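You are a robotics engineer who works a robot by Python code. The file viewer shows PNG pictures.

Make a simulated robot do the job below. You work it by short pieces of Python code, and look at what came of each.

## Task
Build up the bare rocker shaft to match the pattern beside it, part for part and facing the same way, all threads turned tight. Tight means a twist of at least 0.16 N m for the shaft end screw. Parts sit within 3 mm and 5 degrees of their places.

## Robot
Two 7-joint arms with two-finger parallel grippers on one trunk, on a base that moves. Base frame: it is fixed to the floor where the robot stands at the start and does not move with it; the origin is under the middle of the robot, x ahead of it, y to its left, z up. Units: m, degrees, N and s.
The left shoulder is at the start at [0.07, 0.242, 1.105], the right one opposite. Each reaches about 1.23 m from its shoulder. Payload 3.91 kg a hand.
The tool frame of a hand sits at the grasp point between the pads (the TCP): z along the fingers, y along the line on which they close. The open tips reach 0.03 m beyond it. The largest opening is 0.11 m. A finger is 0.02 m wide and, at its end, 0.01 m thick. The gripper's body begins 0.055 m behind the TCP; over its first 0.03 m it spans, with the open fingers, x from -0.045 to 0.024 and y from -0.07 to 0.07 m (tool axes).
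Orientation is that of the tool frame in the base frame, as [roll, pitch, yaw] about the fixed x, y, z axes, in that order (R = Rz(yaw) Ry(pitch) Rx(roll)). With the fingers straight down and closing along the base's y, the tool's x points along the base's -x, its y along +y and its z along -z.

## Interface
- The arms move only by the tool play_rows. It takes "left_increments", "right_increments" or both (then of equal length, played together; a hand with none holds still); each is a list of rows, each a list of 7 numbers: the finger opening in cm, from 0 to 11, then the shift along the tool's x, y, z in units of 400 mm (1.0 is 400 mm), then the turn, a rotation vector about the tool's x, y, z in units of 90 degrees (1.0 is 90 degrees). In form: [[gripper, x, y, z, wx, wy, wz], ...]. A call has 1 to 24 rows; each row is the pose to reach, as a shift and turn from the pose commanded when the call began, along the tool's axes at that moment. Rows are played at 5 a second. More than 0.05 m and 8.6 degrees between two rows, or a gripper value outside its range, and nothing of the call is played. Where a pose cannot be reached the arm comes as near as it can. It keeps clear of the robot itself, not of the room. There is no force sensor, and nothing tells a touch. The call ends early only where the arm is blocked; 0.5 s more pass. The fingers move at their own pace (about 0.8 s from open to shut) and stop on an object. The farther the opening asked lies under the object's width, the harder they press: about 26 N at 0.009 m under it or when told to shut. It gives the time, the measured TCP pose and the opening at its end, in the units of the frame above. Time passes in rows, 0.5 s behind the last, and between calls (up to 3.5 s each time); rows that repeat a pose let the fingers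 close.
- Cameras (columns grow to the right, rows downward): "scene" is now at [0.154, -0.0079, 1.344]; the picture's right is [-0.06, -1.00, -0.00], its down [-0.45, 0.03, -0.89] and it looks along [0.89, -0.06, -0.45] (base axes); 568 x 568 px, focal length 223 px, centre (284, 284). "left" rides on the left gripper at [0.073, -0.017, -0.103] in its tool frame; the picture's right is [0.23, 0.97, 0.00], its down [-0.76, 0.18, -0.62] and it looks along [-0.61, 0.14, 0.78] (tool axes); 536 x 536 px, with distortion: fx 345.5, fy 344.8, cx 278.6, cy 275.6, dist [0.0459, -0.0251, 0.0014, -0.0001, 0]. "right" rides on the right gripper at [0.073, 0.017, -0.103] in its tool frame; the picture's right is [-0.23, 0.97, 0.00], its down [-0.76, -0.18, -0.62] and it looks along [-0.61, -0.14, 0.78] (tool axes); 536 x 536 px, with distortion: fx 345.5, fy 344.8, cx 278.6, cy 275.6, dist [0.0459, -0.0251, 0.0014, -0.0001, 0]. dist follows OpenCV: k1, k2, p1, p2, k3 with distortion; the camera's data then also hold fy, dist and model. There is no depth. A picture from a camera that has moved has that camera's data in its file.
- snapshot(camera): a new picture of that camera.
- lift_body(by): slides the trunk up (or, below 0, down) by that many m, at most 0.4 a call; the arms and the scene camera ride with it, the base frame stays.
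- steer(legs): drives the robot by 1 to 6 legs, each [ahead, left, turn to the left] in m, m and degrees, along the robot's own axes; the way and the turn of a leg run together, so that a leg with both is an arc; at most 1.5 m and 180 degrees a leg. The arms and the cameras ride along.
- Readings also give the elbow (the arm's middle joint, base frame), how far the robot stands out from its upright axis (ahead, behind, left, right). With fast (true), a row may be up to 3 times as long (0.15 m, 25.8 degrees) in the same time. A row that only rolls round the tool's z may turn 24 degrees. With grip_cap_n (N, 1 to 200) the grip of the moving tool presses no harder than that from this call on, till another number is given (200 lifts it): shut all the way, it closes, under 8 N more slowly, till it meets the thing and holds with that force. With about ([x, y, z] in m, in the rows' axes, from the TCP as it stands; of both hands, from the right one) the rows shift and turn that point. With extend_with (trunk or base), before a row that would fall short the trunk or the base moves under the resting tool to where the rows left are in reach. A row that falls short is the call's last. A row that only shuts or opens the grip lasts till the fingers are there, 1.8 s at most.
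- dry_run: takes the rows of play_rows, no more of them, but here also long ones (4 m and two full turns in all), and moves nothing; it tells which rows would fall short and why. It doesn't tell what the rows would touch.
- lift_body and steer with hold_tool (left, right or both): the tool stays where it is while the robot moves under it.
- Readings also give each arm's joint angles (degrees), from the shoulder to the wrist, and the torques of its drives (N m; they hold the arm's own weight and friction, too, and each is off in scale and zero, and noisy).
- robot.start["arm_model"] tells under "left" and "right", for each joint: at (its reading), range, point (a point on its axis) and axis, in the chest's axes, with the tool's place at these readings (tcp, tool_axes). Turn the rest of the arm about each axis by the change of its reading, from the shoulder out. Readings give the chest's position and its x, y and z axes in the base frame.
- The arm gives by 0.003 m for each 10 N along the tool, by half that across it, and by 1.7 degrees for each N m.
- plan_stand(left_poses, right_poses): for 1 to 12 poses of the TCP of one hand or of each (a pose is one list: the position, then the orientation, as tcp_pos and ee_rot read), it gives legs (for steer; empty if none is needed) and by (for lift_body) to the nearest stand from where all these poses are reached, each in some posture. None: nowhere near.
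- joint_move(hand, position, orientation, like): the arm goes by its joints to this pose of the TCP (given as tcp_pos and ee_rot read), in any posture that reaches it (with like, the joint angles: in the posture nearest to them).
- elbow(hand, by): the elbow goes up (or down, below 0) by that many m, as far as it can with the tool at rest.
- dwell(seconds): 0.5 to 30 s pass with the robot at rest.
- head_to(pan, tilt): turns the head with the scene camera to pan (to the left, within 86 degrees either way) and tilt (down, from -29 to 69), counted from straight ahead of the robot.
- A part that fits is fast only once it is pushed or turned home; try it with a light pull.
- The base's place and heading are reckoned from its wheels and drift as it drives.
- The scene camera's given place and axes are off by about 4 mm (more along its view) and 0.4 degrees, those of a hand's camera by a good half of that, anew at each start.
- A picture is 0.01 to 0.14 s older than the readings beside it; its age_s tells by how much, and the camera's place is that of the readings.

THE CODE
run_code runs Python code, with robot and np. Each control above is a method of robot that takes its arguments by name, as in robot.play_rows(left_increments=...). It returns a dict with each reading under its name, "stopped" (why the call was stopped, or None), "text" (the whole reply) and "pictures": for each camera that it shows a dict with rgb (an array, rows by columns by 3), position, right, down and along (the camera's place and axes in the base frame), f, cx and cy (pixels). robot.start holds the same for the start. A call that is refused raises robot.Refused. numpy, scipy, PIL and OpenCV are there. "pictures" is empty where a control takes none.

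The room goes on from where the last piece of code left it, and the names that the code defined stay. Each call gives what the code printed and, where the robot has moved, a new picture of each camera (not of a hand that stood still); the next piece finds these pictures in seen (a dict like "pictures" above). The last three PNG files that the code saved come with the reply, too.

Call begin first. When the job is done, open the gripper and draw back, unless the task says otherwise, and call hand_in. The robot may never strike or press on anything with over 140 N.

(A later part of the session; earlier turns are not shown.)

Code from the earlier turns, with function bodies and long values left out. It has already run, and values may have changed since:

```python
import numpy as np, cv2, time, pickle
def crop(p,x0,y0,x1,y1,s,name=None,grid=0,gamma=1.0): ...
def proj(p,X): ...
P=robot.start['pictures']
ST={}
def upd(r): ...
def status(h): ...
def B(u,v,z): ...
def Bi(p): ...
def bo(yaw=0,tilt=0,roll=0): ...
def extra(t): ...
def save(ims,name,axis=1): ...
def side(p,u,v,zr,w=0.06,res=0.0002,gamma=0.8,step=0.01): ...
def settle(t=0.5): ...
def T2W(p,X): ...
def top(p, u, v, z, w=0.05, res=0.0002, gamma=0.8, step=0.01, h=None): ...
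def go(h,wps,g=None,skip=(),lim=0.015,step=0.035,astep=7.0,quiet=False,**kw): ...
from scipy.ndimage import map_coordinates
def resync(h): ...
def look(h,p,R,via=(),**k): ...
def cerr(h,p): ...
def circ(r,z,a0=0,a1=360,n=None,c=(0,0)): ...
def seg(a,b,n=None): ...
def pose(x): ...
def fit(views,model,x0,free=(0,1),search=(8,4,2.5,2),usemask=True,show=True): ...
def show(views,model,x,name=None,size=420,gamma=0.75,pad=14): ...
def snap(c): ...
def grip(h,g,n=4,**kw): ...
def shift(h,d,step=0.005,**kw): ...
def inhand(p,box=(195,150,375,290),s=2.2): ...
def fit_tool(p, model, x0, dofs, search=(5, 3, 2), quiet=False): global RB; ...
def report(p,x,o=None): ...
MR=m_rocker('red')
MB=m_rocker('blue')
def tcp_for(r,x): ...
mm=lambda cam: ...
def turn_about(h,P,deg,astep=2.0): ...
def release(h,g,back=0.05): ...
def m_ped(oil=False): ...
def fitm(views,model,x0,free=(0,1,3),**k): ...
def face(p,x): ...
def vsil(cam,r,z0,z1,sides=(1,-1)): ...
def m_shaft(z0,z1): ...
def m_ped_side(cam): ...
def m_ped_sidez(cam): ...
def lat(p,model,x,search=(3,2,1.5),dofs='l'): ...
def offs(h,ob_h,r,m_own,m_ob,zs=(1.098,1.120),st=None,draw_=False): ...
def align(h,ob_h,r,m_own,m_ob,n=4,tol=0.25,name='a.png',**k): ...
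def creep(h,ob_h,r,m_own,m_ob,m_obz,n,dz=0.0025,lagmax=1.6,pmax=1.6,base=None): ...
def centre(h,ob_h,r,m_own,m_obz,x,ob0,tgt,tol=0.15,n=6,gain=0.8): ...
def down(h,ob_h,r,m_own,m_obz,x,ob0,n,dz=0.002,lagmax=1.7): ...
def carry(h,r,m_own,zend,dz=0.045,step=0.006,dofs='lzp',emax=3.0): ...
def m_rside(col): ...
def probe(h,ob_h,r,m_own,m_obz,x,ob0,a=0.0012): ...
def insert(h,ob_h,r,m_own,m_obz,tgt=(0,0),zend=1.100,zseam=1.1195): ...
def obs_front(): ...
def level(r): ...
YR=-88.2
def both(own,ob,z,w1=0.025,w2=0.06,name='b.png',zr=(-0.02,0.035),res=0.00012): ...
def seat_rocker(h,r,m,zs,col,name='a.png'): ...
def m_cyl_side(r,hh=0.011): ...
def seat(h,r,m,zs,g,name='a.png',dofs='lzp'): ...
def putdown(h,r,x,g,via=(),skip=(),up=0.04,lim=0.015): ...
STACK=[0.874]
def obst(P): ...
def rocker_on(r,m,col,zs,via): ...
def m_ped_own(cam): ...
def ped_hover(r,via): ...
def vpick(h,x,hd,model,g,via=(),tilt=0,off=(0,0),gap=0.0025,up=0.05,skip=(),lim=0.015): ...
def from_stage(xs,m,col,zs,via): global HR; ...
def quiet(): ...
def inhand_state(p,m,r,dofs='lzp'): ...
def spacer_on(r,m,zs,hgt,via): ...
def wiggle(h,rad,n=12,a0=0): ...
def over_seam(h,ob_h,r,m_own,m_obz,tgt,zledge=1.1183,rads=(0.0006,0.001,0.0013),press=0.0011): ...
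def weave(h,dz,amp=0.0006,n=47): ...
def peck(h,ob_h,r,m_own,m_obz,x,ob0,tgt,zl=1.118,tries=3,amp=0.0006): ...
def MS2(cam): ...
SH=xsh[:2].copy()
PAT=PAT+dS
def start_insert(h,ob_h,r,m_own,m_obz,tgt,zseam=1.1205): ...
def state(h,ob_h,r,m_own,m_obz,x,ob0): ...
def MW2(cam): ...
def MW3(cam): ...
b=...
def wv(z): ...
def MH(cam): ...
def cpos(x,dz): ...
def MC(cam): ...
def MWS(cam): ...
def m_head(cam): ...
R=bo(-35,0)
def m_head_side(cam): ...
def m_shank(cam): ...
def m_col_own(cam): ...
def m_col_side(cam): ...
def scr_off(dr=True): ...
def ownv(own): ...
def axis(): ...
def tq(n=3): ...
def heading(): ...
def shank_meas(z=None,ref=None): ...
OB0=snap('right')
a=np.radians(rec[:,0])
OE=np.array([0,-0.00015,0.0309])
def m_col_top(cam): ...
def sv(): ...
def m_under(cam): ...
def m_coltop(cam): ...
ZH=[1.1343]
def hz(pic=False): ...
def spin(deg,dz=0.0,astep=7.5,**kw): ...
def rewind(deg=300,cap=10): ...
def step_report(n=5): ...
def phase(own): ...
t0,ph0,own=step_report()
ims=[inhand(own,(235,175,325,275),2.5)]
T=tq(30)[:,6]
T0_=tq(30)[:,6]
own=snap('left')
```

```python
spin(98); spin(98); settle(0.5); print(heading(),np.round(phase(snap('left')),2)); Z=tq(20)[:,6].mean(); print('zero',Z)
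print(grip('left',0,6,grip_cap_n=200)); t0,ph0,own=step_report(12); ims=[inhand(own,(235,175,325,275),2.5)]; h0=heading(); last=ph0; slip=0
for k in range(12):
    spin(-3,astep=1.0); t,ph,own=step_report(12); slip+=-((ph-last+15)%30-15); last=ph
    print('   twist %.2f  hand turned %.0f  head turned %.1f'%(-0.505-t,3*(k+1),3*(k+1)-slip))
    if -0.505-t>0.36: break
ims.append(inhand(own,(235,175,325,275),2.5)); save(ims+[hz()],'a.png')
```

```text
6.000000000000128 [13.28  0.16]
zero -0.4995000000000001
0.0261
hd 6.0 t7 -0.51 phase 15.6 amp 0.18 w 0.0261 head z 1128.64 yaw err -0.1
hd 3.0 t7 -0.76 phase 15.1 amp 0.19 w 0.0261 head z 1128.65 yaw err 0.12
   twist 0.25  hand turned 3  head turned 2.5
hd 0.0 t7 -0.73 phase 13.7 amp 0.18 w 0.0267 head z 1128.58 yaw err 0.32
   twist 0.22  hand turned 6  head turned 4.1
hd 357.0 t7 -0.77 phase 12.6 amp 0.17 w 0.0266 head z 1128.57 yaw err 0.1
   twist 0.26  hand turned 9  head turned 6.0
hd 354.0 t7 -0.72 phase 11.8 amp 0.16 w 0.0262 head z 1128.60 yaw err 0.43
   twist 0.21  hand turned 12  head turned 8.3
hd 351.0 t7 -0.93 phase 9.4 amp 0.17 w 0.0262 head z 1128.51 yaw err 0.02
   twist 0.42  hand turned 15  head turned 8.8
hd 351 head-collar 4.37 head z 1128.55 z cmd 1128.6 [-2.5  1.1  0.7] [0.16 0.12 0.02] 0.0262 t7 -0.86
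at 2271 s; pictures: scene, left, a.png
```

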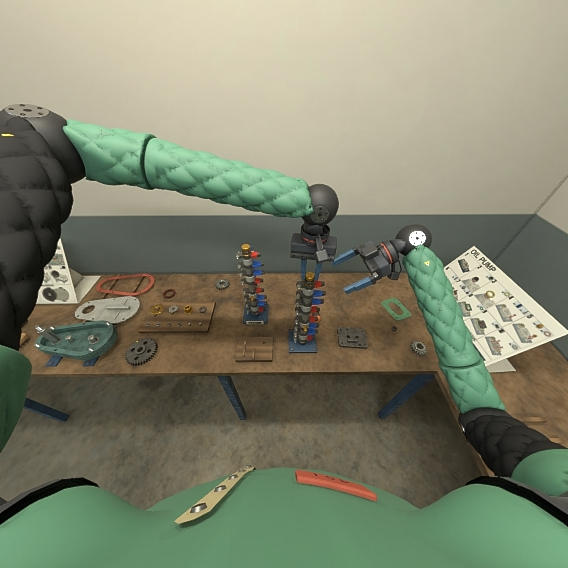

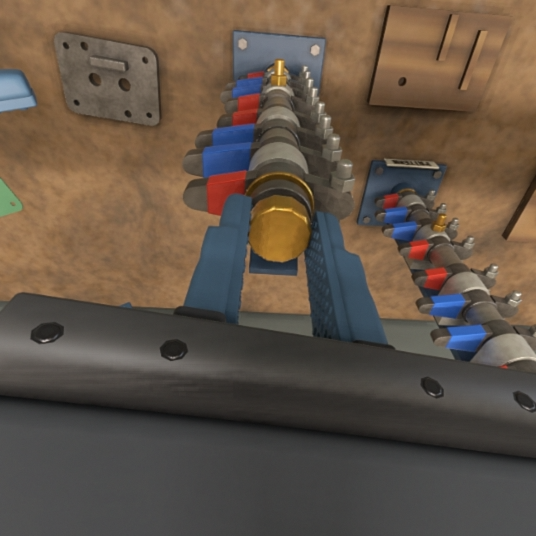

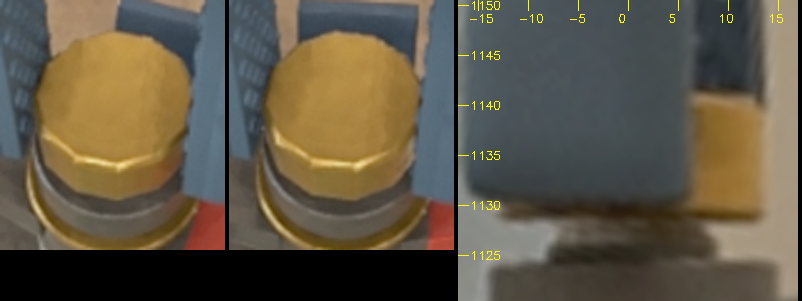

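```python
T=tq(30)[:,6]; print('held',T.mean().round(3),(T.std()/np.sqrt(len(T))).round(3),np.round(phase(snap('left')),2))
spin(-3,astep=1.0); T=tq(30)[:,6]; print('held +3',T.mean().round(3),(T.std()/np.sqrt(len(T))).round(3),np.round(phase(snap('left')),2),ST['left_grip_width'])
```

```text
held -0.659 0.018 [9.39 0.16]
held +3 -0.801 0.018 [8.53 0.17] 0.0262
at 2302 s; pictures: scene
```

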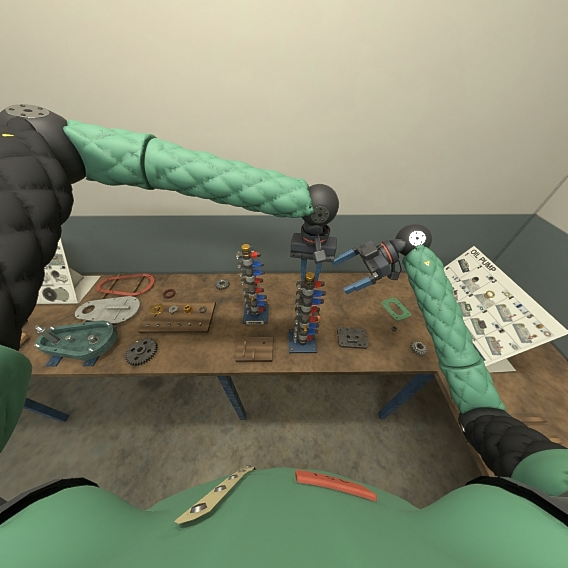

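```python
last=phase(snap('left'))[0]; slip=0
for k in range(5):
    spin(-3,astep=1.0); t,ph,own=step_report(12); slip+=-((ph-last+15)%30-15); last=ph
    print('   twist %.2f  hand turned %.0f  head turned %.1f'%(-0.5-t,3*(k+1),3*(k+1)-slip))
    if -0.5-t>0.5: break
save([inhand(own,(235,175,325,275),2.5),hz()],'a.png')
```

```text
hd 345.0 t7 -0.78 phase 8.0 amp 0.17 w 0.0262 head z 1128.55 yaw err 0.21
   twist 0.28  hand turned 3  head turned 2.5
hd 342.0 t7 -0.85 phase 8.0 amp 0.17 w 0.0262 head z 1128.52 yaw err 0.18
   twist 0.35  hand turned 6  head turned 5.5
hd 339.0 t7 -0.89 phase 4.7 amp 0.16 w 0.0262 head z 1128.57 yaw err 0.27
   twist 0.39  hand turned 9  head turned 5.2
hd 336.0 t7 -0.82 phase 2.0 amp 0.15 w 0.0261 head z 1128.61 yaw err 0.41
   twist 0.32  hand turned 12  head turned 5.6
hd 333.0 t7 -0.77 phase 29.3 amp 0.17 w 0.0262 head z 1128.59 yaw err 0.35
   twist 0.27  hand turned 15  head turned 5.8
hd 333 head-collar 4.37 head z 1128.63 z cmd 1128.6 [-1.9  0.6  0.5] [0.39 0.1  0.35] 0.0262 t7 -0.89
at 2338 s; pictures: scene, left, a.png
```

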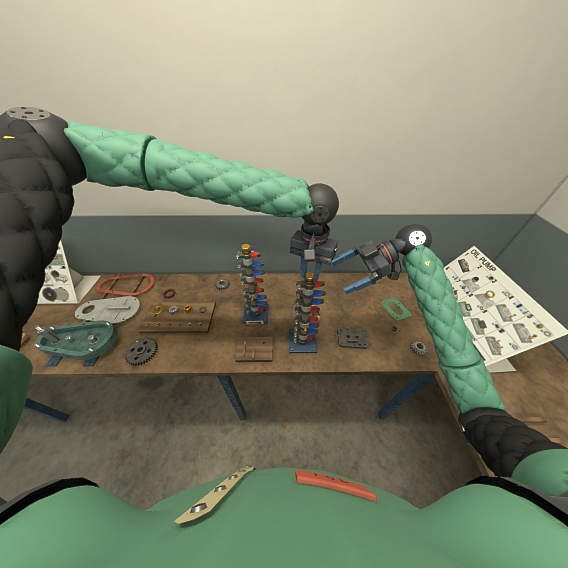

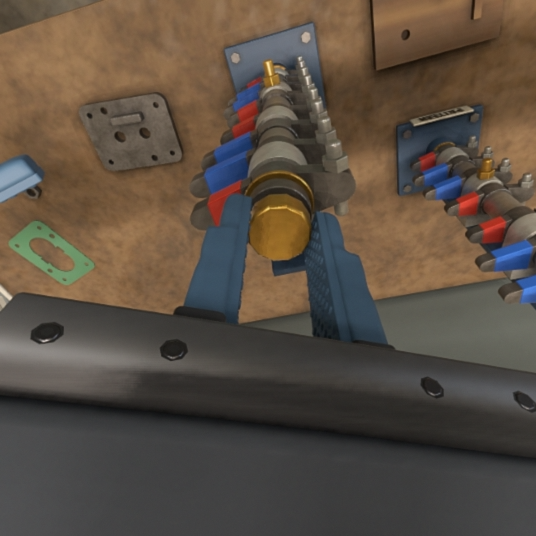

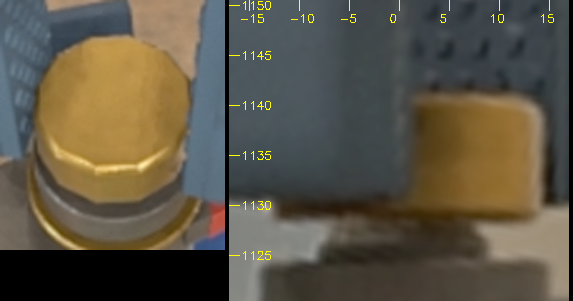

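```python
grip('left',4.5,4,grip_cap_n=200); Z=tq(12)[:,6].mean(); print('open zero',Z); print(np.round(phase(snap('left')),2))
shift('left',[0,0,0.06],step=0.01); STACK[0]=1.141
topv=snap('left')
go('right',[(B(0.96,-0.27,1.16),bo(92,50))],g=11)
go('left',[(B(0.87,-0.06,1.23),bo(-15,20)),(B(0.815,-0.055,1.17),bo(-3,52))],g=11,quiet=True)
VS=[];VP=[]
for z in(1.10,0.98,0.86): VS.append(look('left',B(0.822,-0.046,z),bo(0,52),quiet=True))
go('left',[(B(0.83,0.15,0.88),bo(0,50))],quiet=True)
for z in(0.86,0.98,1.10): VP.insert(0,look('left',B(PAT[0]-SH[0]+0.822,PAT[1]-SH[1]-0.046,z),bo(0,52),quiet=True))
def strip(V,c): return np.concatenate([side(p,c[0],c[1],zr,w=0.065,res=0.00025,step=0.01) for p,zr in zip(V,((1.03,1.15),(0.91,1.03),(0.77,0.91)))],0)
save([strip(VP,PAT),strip(VS,SH)],'a.png')
```

```text
open zero -0.4466666666666667
[28.43  0.14]
at 2365 s; pictures: scene, right, left, a.png
```

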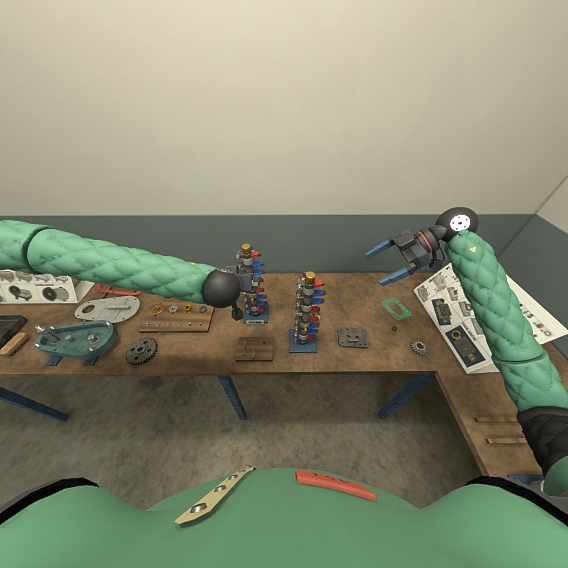

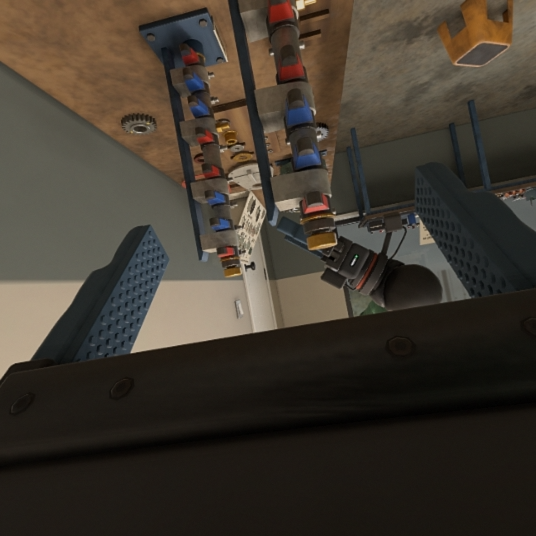

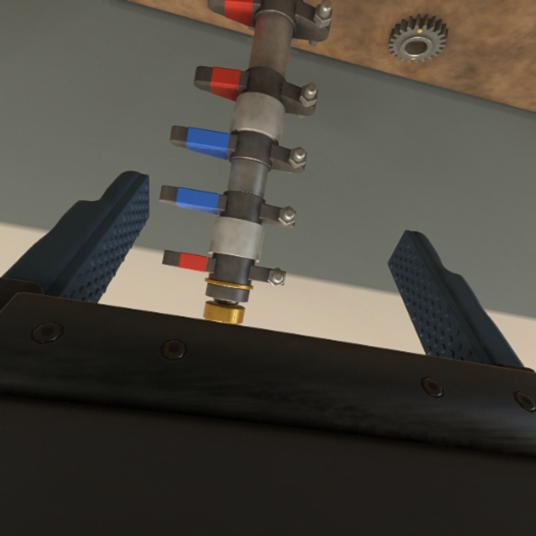

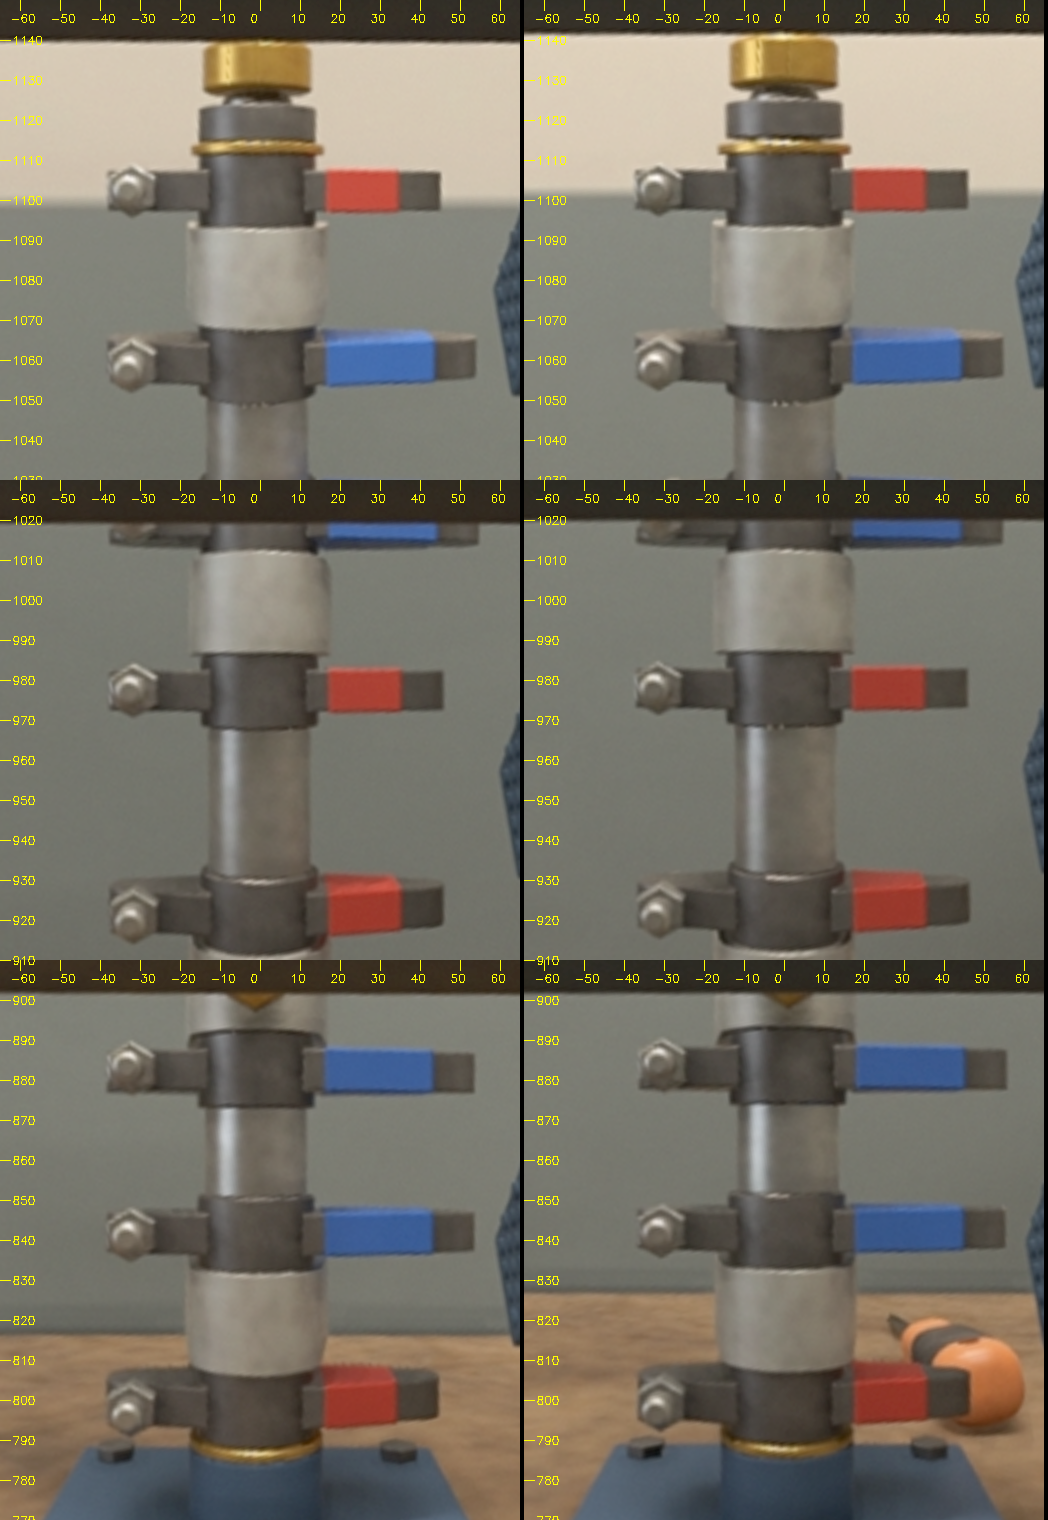

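```python
def closeup(c,z=1.128,d=0.058):
    R=bo(0,58); P=B(c[0]-d,c[1]+0.016,z); return P,R
P,R=closeup(PAT); a=look('left',P,R,quiet=True); print(Bi(a['position']))
go('left',[(B(0.96,0.15,1.10),bo(0,52)),(B(0.86,0.12,0.95),bo(0,50)),(B(0.825,-0.046,0.97),bo(0,52)),(B(0.83,-0.046,1.11),bo(0,55))],quiet=True)
P,R=closeup(SH); b=look('left',P,R,quiet=True,lim=0.008); print(Bi(b['position']))
save([side(q,c[0],c[1],(1.09,1.146),w=0.028,res=0.00008,step=0.005) for q,c in((a,PAT),(b,SH))],'a.png')
```

```text
Traceback (most recent call last):
  File "code210", line 3, in <module>
    P,R=closeup(PAT); a=look('left',P,R,quiet=True); print(Bi(a['position']))
                        ~~~~^^^^^^^^^^^^^^^^^^^^^^^
RuntimeError: clearance {'pattern': (0.005, 'hand', 1)} of 2
at 2365 s; pictures: none, as the robot has not moved
```

```python
def avgsnap(h,n=4):
    ps=[snap(h) for i in range(n)]; q=dict(ps[0]); q['rgb']=np.mean([p['rgb'].astype(np.float32) for p in ps],0).round().astype(np.uint8); return q
P,R=closeup(PAT,1.1215,0.08); look('left',P,R,quiet=True); a=avgsnap('left'); print(Bi(a['position']))
go('left',[(B(0.96,0.15,1.10),bo(0,52)),(B(0.87,0.12,0.94),bo(0,50)),(B(0.825,-0.046,0.95),bo(0,52)),(B(0.83,-0.046,1.11),bo(0,55))],quiet=True)
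P,R=closeup(SH,1.1215,0.08); look('left',P,R,quiet=True); b=avgsnap('left'); print(Bi(b['position']))
save([side(q,c[0],c[1],(1.09,1.146),w=0.028,res=0.00008,step=0.005) for q,c in((a,PAT),(b,SH))],'a.png')
```

```text
[0.8717 0.1361 1.1122]
[ 0.7331 -0.0624  1.1117]
at 2372 s; pictures: scene, left, a.png
```

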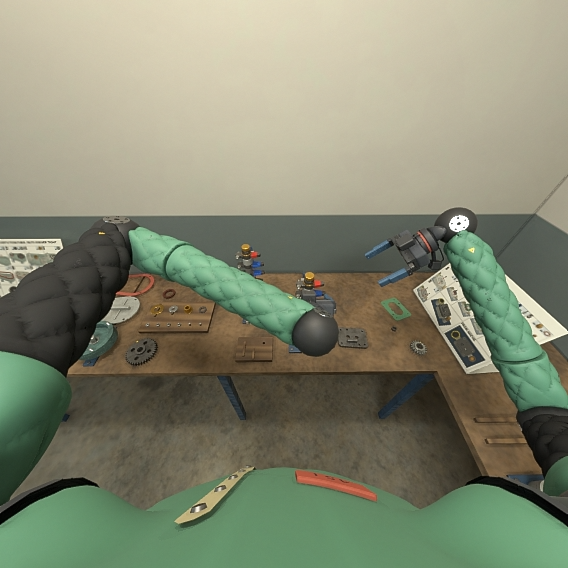

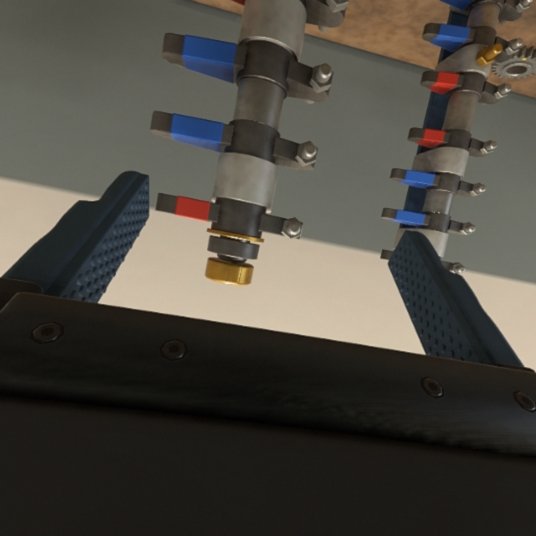

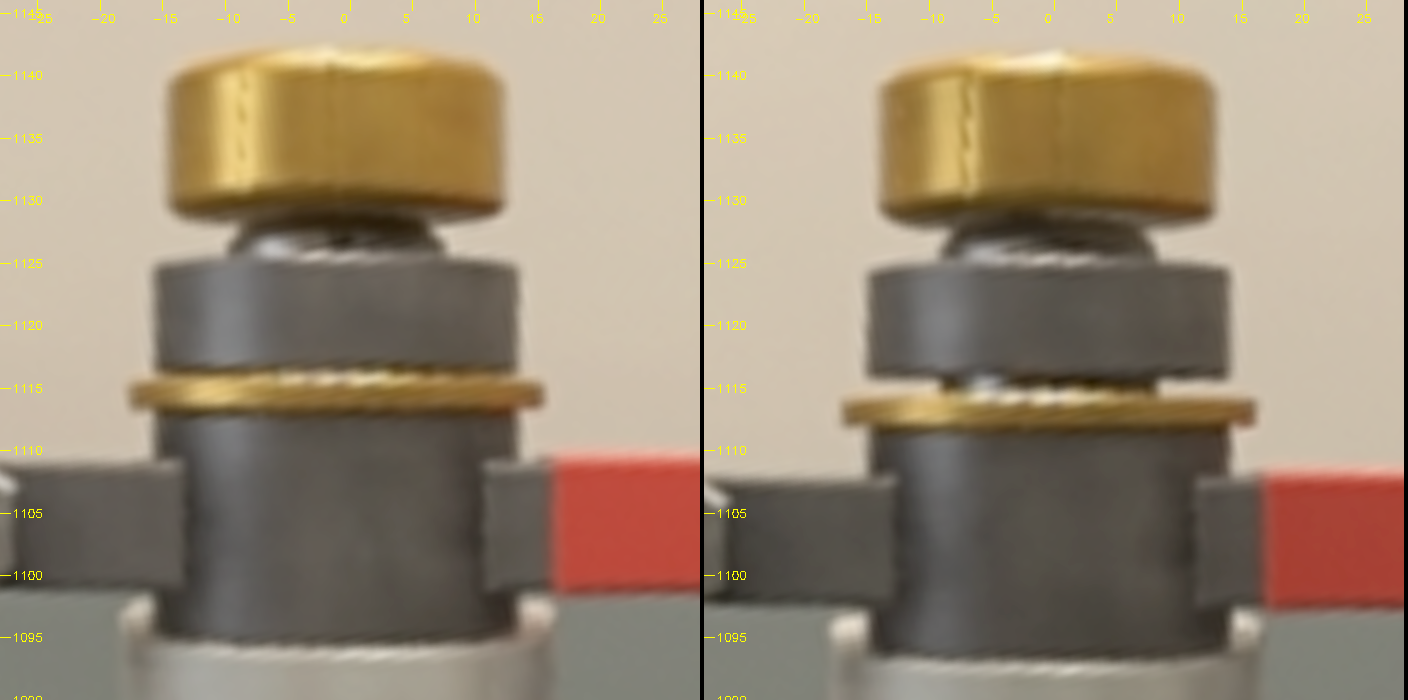

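```python
go('left',[(B(0.825,-0.046,1.10),bo(0,52)),(B(0.825,-0.04,0.94),bo(0,48)),(B(0.84,0.25,0.93),bo(-15,35)),(B(0.80,0.52,1.0),bo(-25,15))],g=10,quiet=True)
r=upd(robot.elbow(hand='right',by=0.25)); print(r['stopped'],extra(r['text'])); resync('right'); status('right')
RK=[(1.0935,MR),(1.0517,MB),(1.0117,MB),(0.9697,MR),(0.9158,MR),(0.8736,MB),(0.8337,MB),(0.7915,MR)]; ims=[]
for i in range(4):
    zs=RK[2*i][0]; p=look('right',B(0.925,-0.165,zs+0.045),bo(90,42),quiet=True)
    for z,m in RK[2*i:2*i+2]:
        y=fit_tool(p,m,[SH[0],SH[1],z,YR,0,0],'lzy',search=(6,4,2.5,2)); print(np.r_[y[:3]*1000,y[3]].round(1)); ims+=show([p],m,y,size=200)
save(ims,'a.png')
```

```text
None 
right tcp [ 0.9931 -0.0674  1.1612] [179.9, 50.0, -76.3] w 0.1097 err mm [ 0.4  0.8 -0.1] deg [-0.07 -0.08 -0.03] 
  q [49.0, 70.4, -52.2, 117.7, -61.2, 63.6, 121.8] elbow [0.7008, -0.5941, 1.2549]
[ 936.7  -62.1 1092.6  -88.9]
[ 935.8  -62.1 1050.9  -87.9]
[ 936.9  -62.1 1010.6  -88.3]
[936.2 -62.1 968.8 -88.3]
[935.7 -62.1 914.8 -89. ]
[935.5 -62.1 873.  -88. ]
[937.  -62.1 832.4 -88.7]
[935.7 -62.1 790.5 -84.4]
at 2389 s; pictures: scene, right, left, a.png
```

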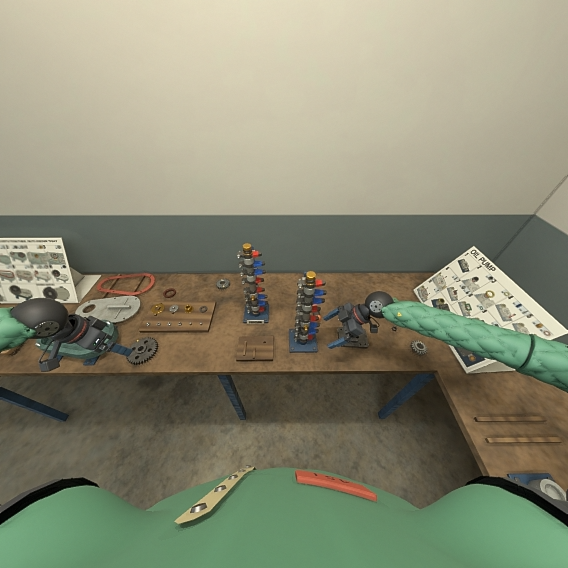

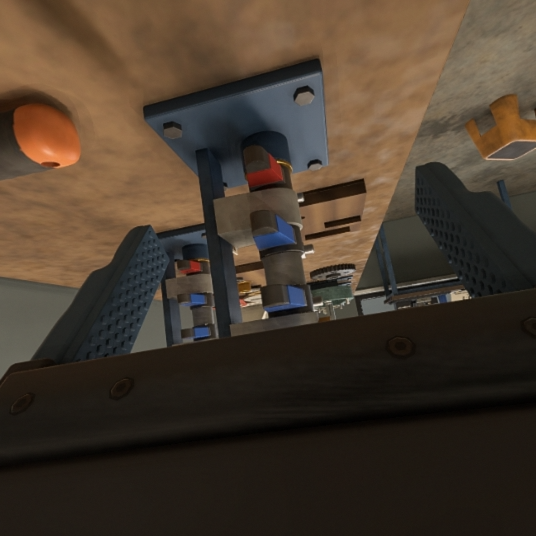

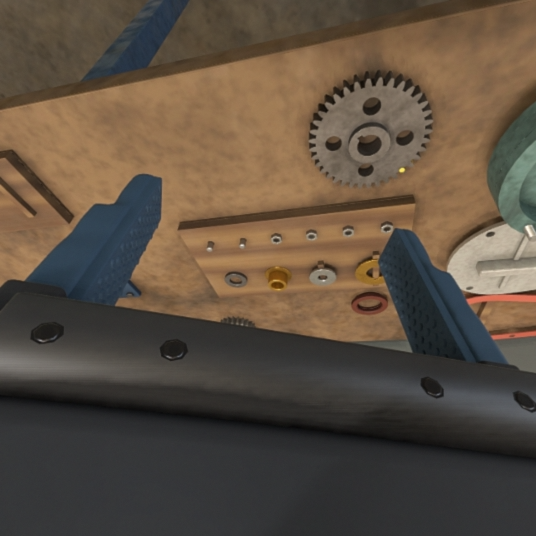

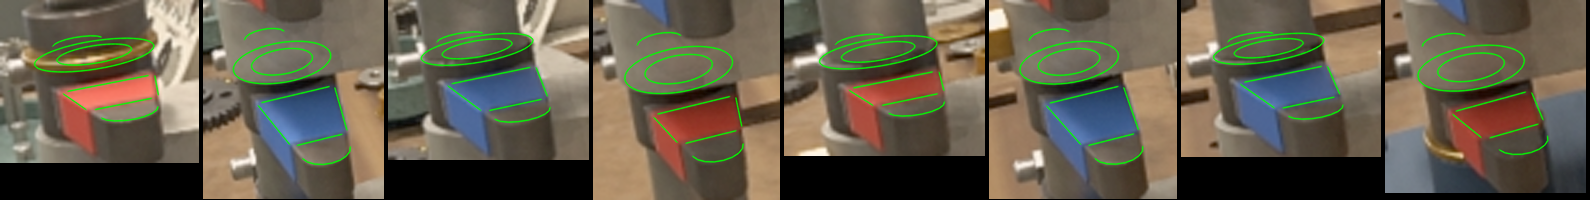

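```python
def m_armonly(col):
    x1,L={'red':(0.0347,0.0462),'blue':(0.0437,0.0552)}[col]; w0,w1={'red':(0.0109,0.0076),'blue':(0.0112,0.0072)}[col]; x0=0.0167; zt=0.0147
    def m(cam):
        c=[[x0,w0,zt],[x1,w1,zt],[x1,-w1,zt],[x0,-w0,zt]]
        return [seg(c[i],c[(i+1)%4])[1:-1] for i in range(4)]+[circ(0.006,zt,-80,80,9,(L-0.006,0))]
    return m
ims=[]
p=look('right',B(0.925,-0.15,0.815),bo(90,42),quiet=True,lim=0.01); p=avgsnap('right')
yb=fit_tool(p,MB,[SH[0],SH[1],0.833,YR,0,0],'lzy',search=(5,3,2)); print('blue',yb)
for y0 in(-90,-88,-85):
    y=fit_tool(p,m_armonly('red'),[yb[0],SH[1],0.7908,y0,0,0],'zy',search=(4,2.5,2)); print(np.r_[y[:3]*1000,y[3]].round(1))
ims=show([p],m_armonly('red'),y,size=400,pad=30)+show([p],m_armonly('red'),[yb[0],SH[1],y[2],-88.2,0,0],size=400,pad=30)+[top(p,SH[0],SH[1]-0.025,y[2]+0.0147,w=0.035,h=0.025,res=0.00012,step=0.005)]
save(ims,'a.png')
```

```text
Traceback (most recent call last):
  File "code213", line 9, in <module>
    yb=fit_tool(p,MB,[SH[0],SH[1],0.833,YR,0,0],'lzy',search=(5,3,2)); print('blue',yb)
ValueError: need at least one array to concatenate
at 2390 s; pictures: scene, right
```

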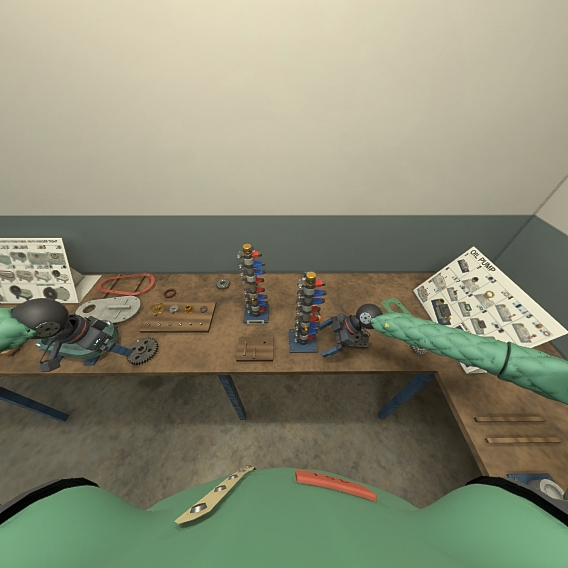

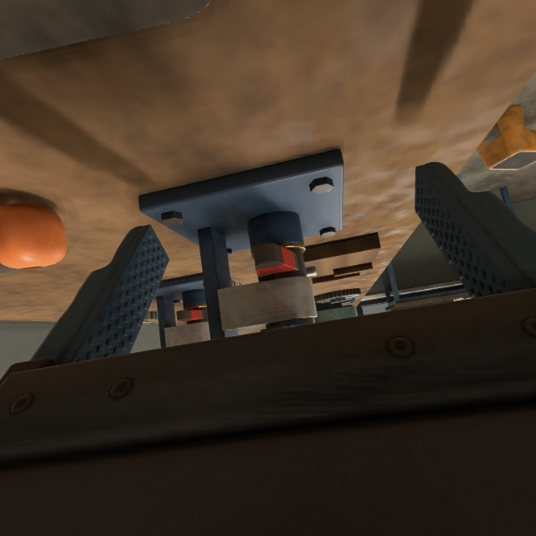

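```python
p=look('right',B(0.925,-0.155,0.855),bo(90,36),quiet=True,lim=0.01); p=avgsnap('right')
yb=fit_tool(p,MB,[SH[0],SH[1],0.833,YR,0,0],'lzy',search=(5,3,2)); print('blue',yb)
for y0 in(-90,-88,-85):
    y=fit_tool(p,m_armonly('red'),[yb[0],SH[1],0.7908,y0,0,0],'zy',search=(4,2.5,2)); print(np.r_[y[:3]*1000,y[3]].round(1))
ims=show([p],m_armonly('red'),y,size=400,pad=20)+show([p],m_armonly('red'),[yb[0],SH[1],y[2],-88.2,0,0],size=400,pad=20)+[top(p,SH[0],SH[1]-0.025,zz+0.0147,w=0.035,h=0.022,res=0.00014,step=0.005) for zz in(y[2],yb[2])]
save(ims,'a.png')
```

```text
blue [  0.9363  -0.0621   0.833  -88.0335   0.       0.    ]
[936.3 -62.1 791.5 -87.1]
[936.3 -62.1 791.5 -87. ]
[936.3 -62.1 791.5 -87. ]
at 2392 s; pictures: scene, right, a.png
```

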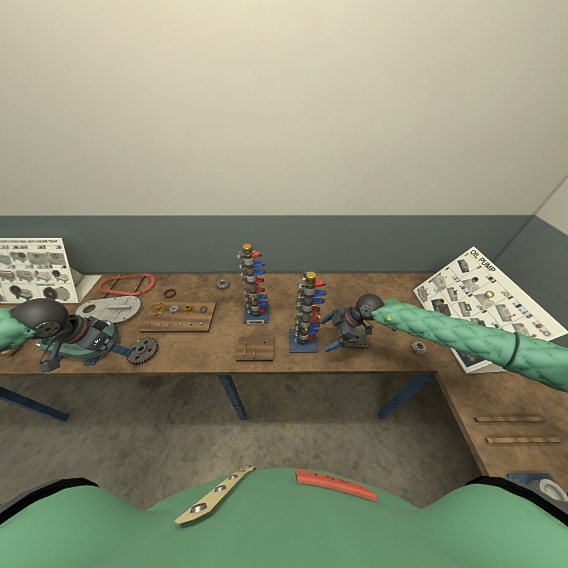

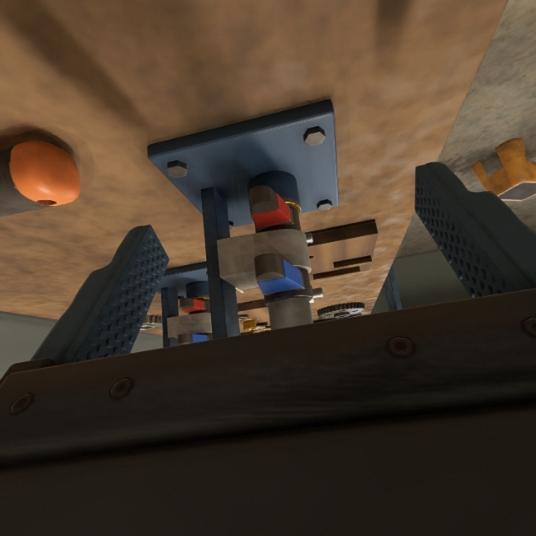

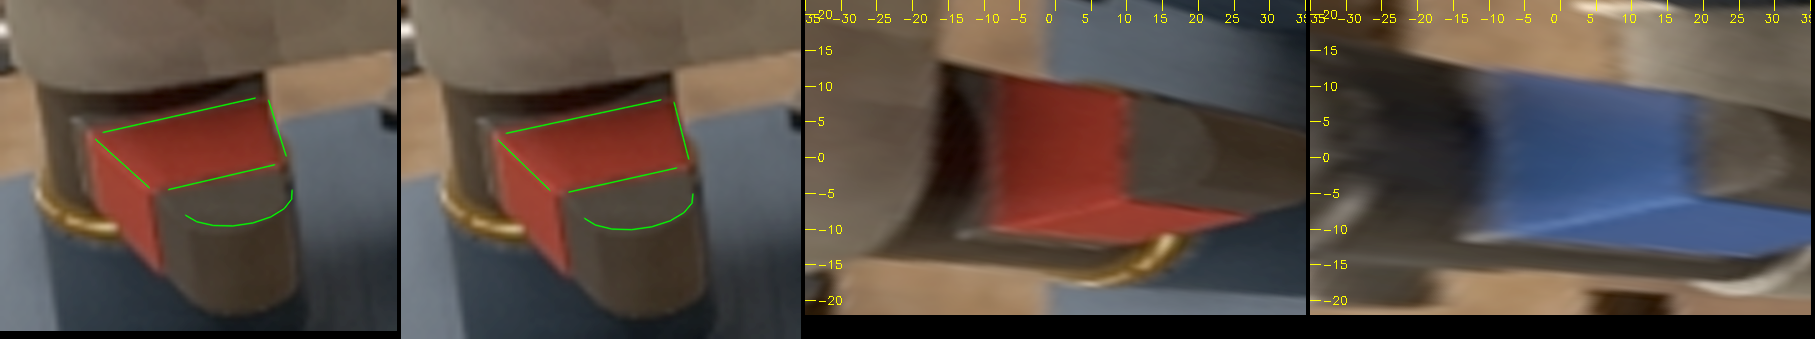

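```python
go('right',[(B(0.925,-0.22,0.95),bo(90,40)),(B(0.92,-0.36,1.10),bo(85,25))],g=10,quiet=True)
go('left',[(B(0.84,0.25,0.93),bo(-15,35))],quiet=True)
a=look('left',B(PAT[0]-SH[0]+0.815,PAT[1]-SH[1]-0.046,0.93),bo(0,52),quiet=True,via=[(B(0.87,0.16,0.93),bo(0,50))])
b=look('left',B(0.815,-0.046,0.93),bo(0,52),quiet=True,via=[(B(0.85,0.14,0.93),bo(0,50))])
save([side(q,c[0],c[1],(0.86,0.96),w=0.065,res=0.00022,step=0.01) for q,c in((a,PAT),(b,SH))],'a.png')
go('left',[(B(0.83,0.25,0.93),bo(-15,35)),(B(0.76,0.55,1.02),bo(-25,15))],g=10,quiet=True)
go('right',[(B(0.82,-0.48,1.15),bo(85,15))],g=10,quiet=True); settle(1.0)
sc=robot.snapshot(camera='scene')['pictures']['scene']; crop(sc,200,230,400,380,5,'b.png',gamma=0.85); status('left'); status('right')
```

```text
left tcp [0.6296 0.6933 1.0171] [179.9, 15.1, 166.9] w 0.0997 err mm [-1.9 -0.5 -2.9] deg [ 0.07 -0.12  0.13] 
  q [90.6, 105.2, -114.0, 134.4, 70.9, -58.4, 7.6] elbow [0.1182, 0.8357, 1.356]
right tcp [ 0.8996 -0.302   1.1493] [-179.7, 14.9, -83.1] w 0.0995 err mm [-1.2  0.2 -0.7] deg [-0.06 -0.3   0.02] 
  q [53.1, 97.2, -60.4, 128.9, -79.1, 72.5, 125.1] elbow [0.5228, -0.6726, 1.4073]
at 2411 s; pictures: scene, right, left, a.png, b.png
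```

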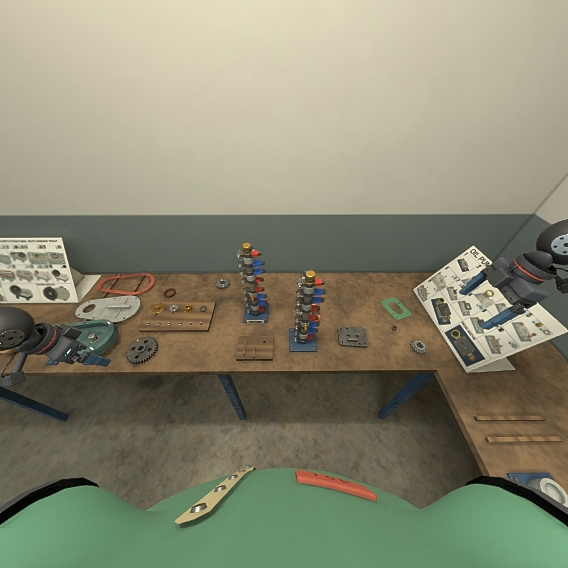

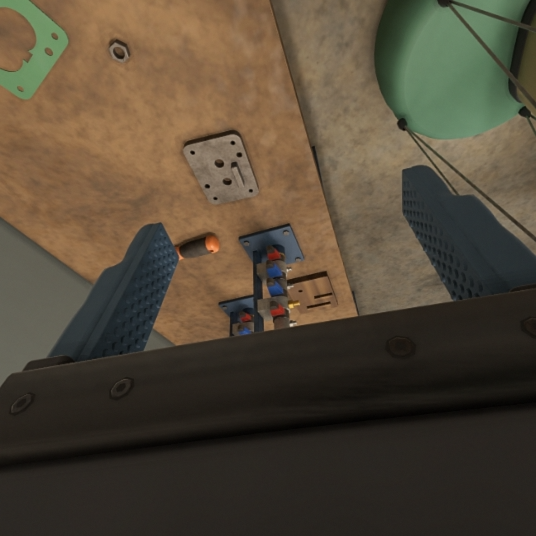

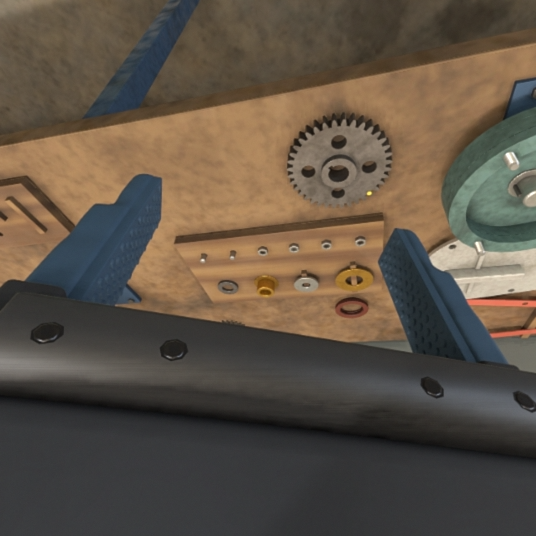

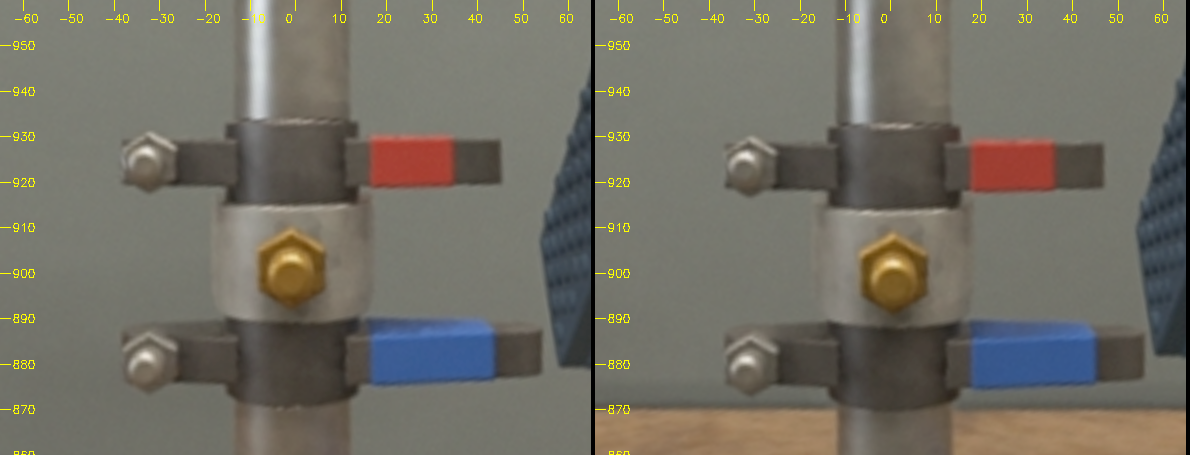

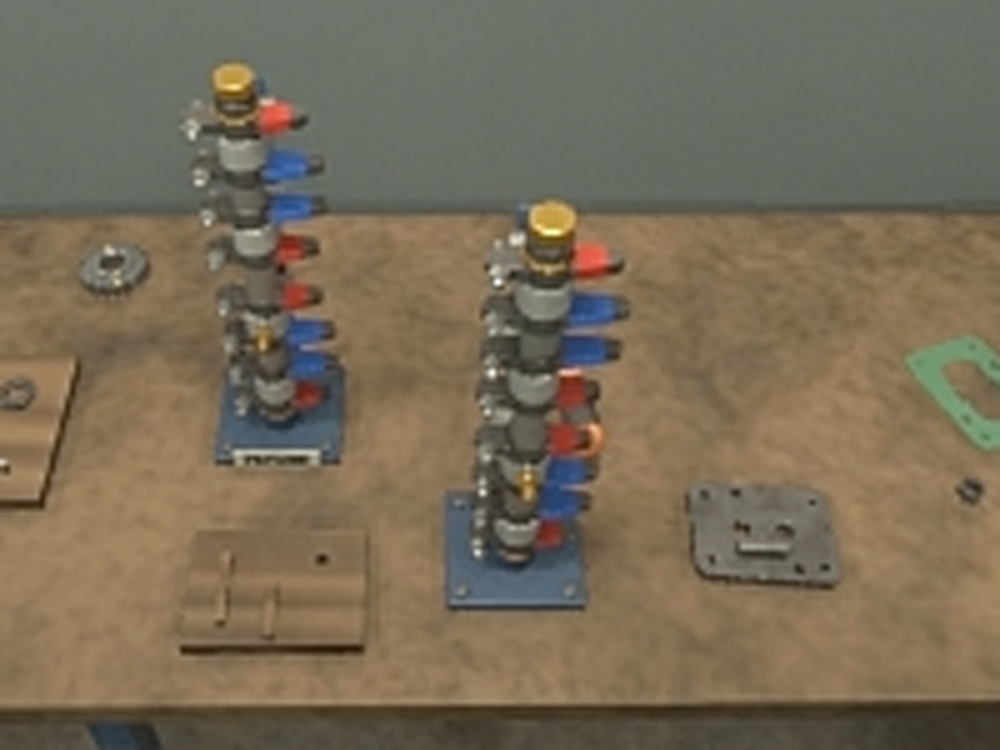

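Request:
hand_in()

```text
Handed in.
```

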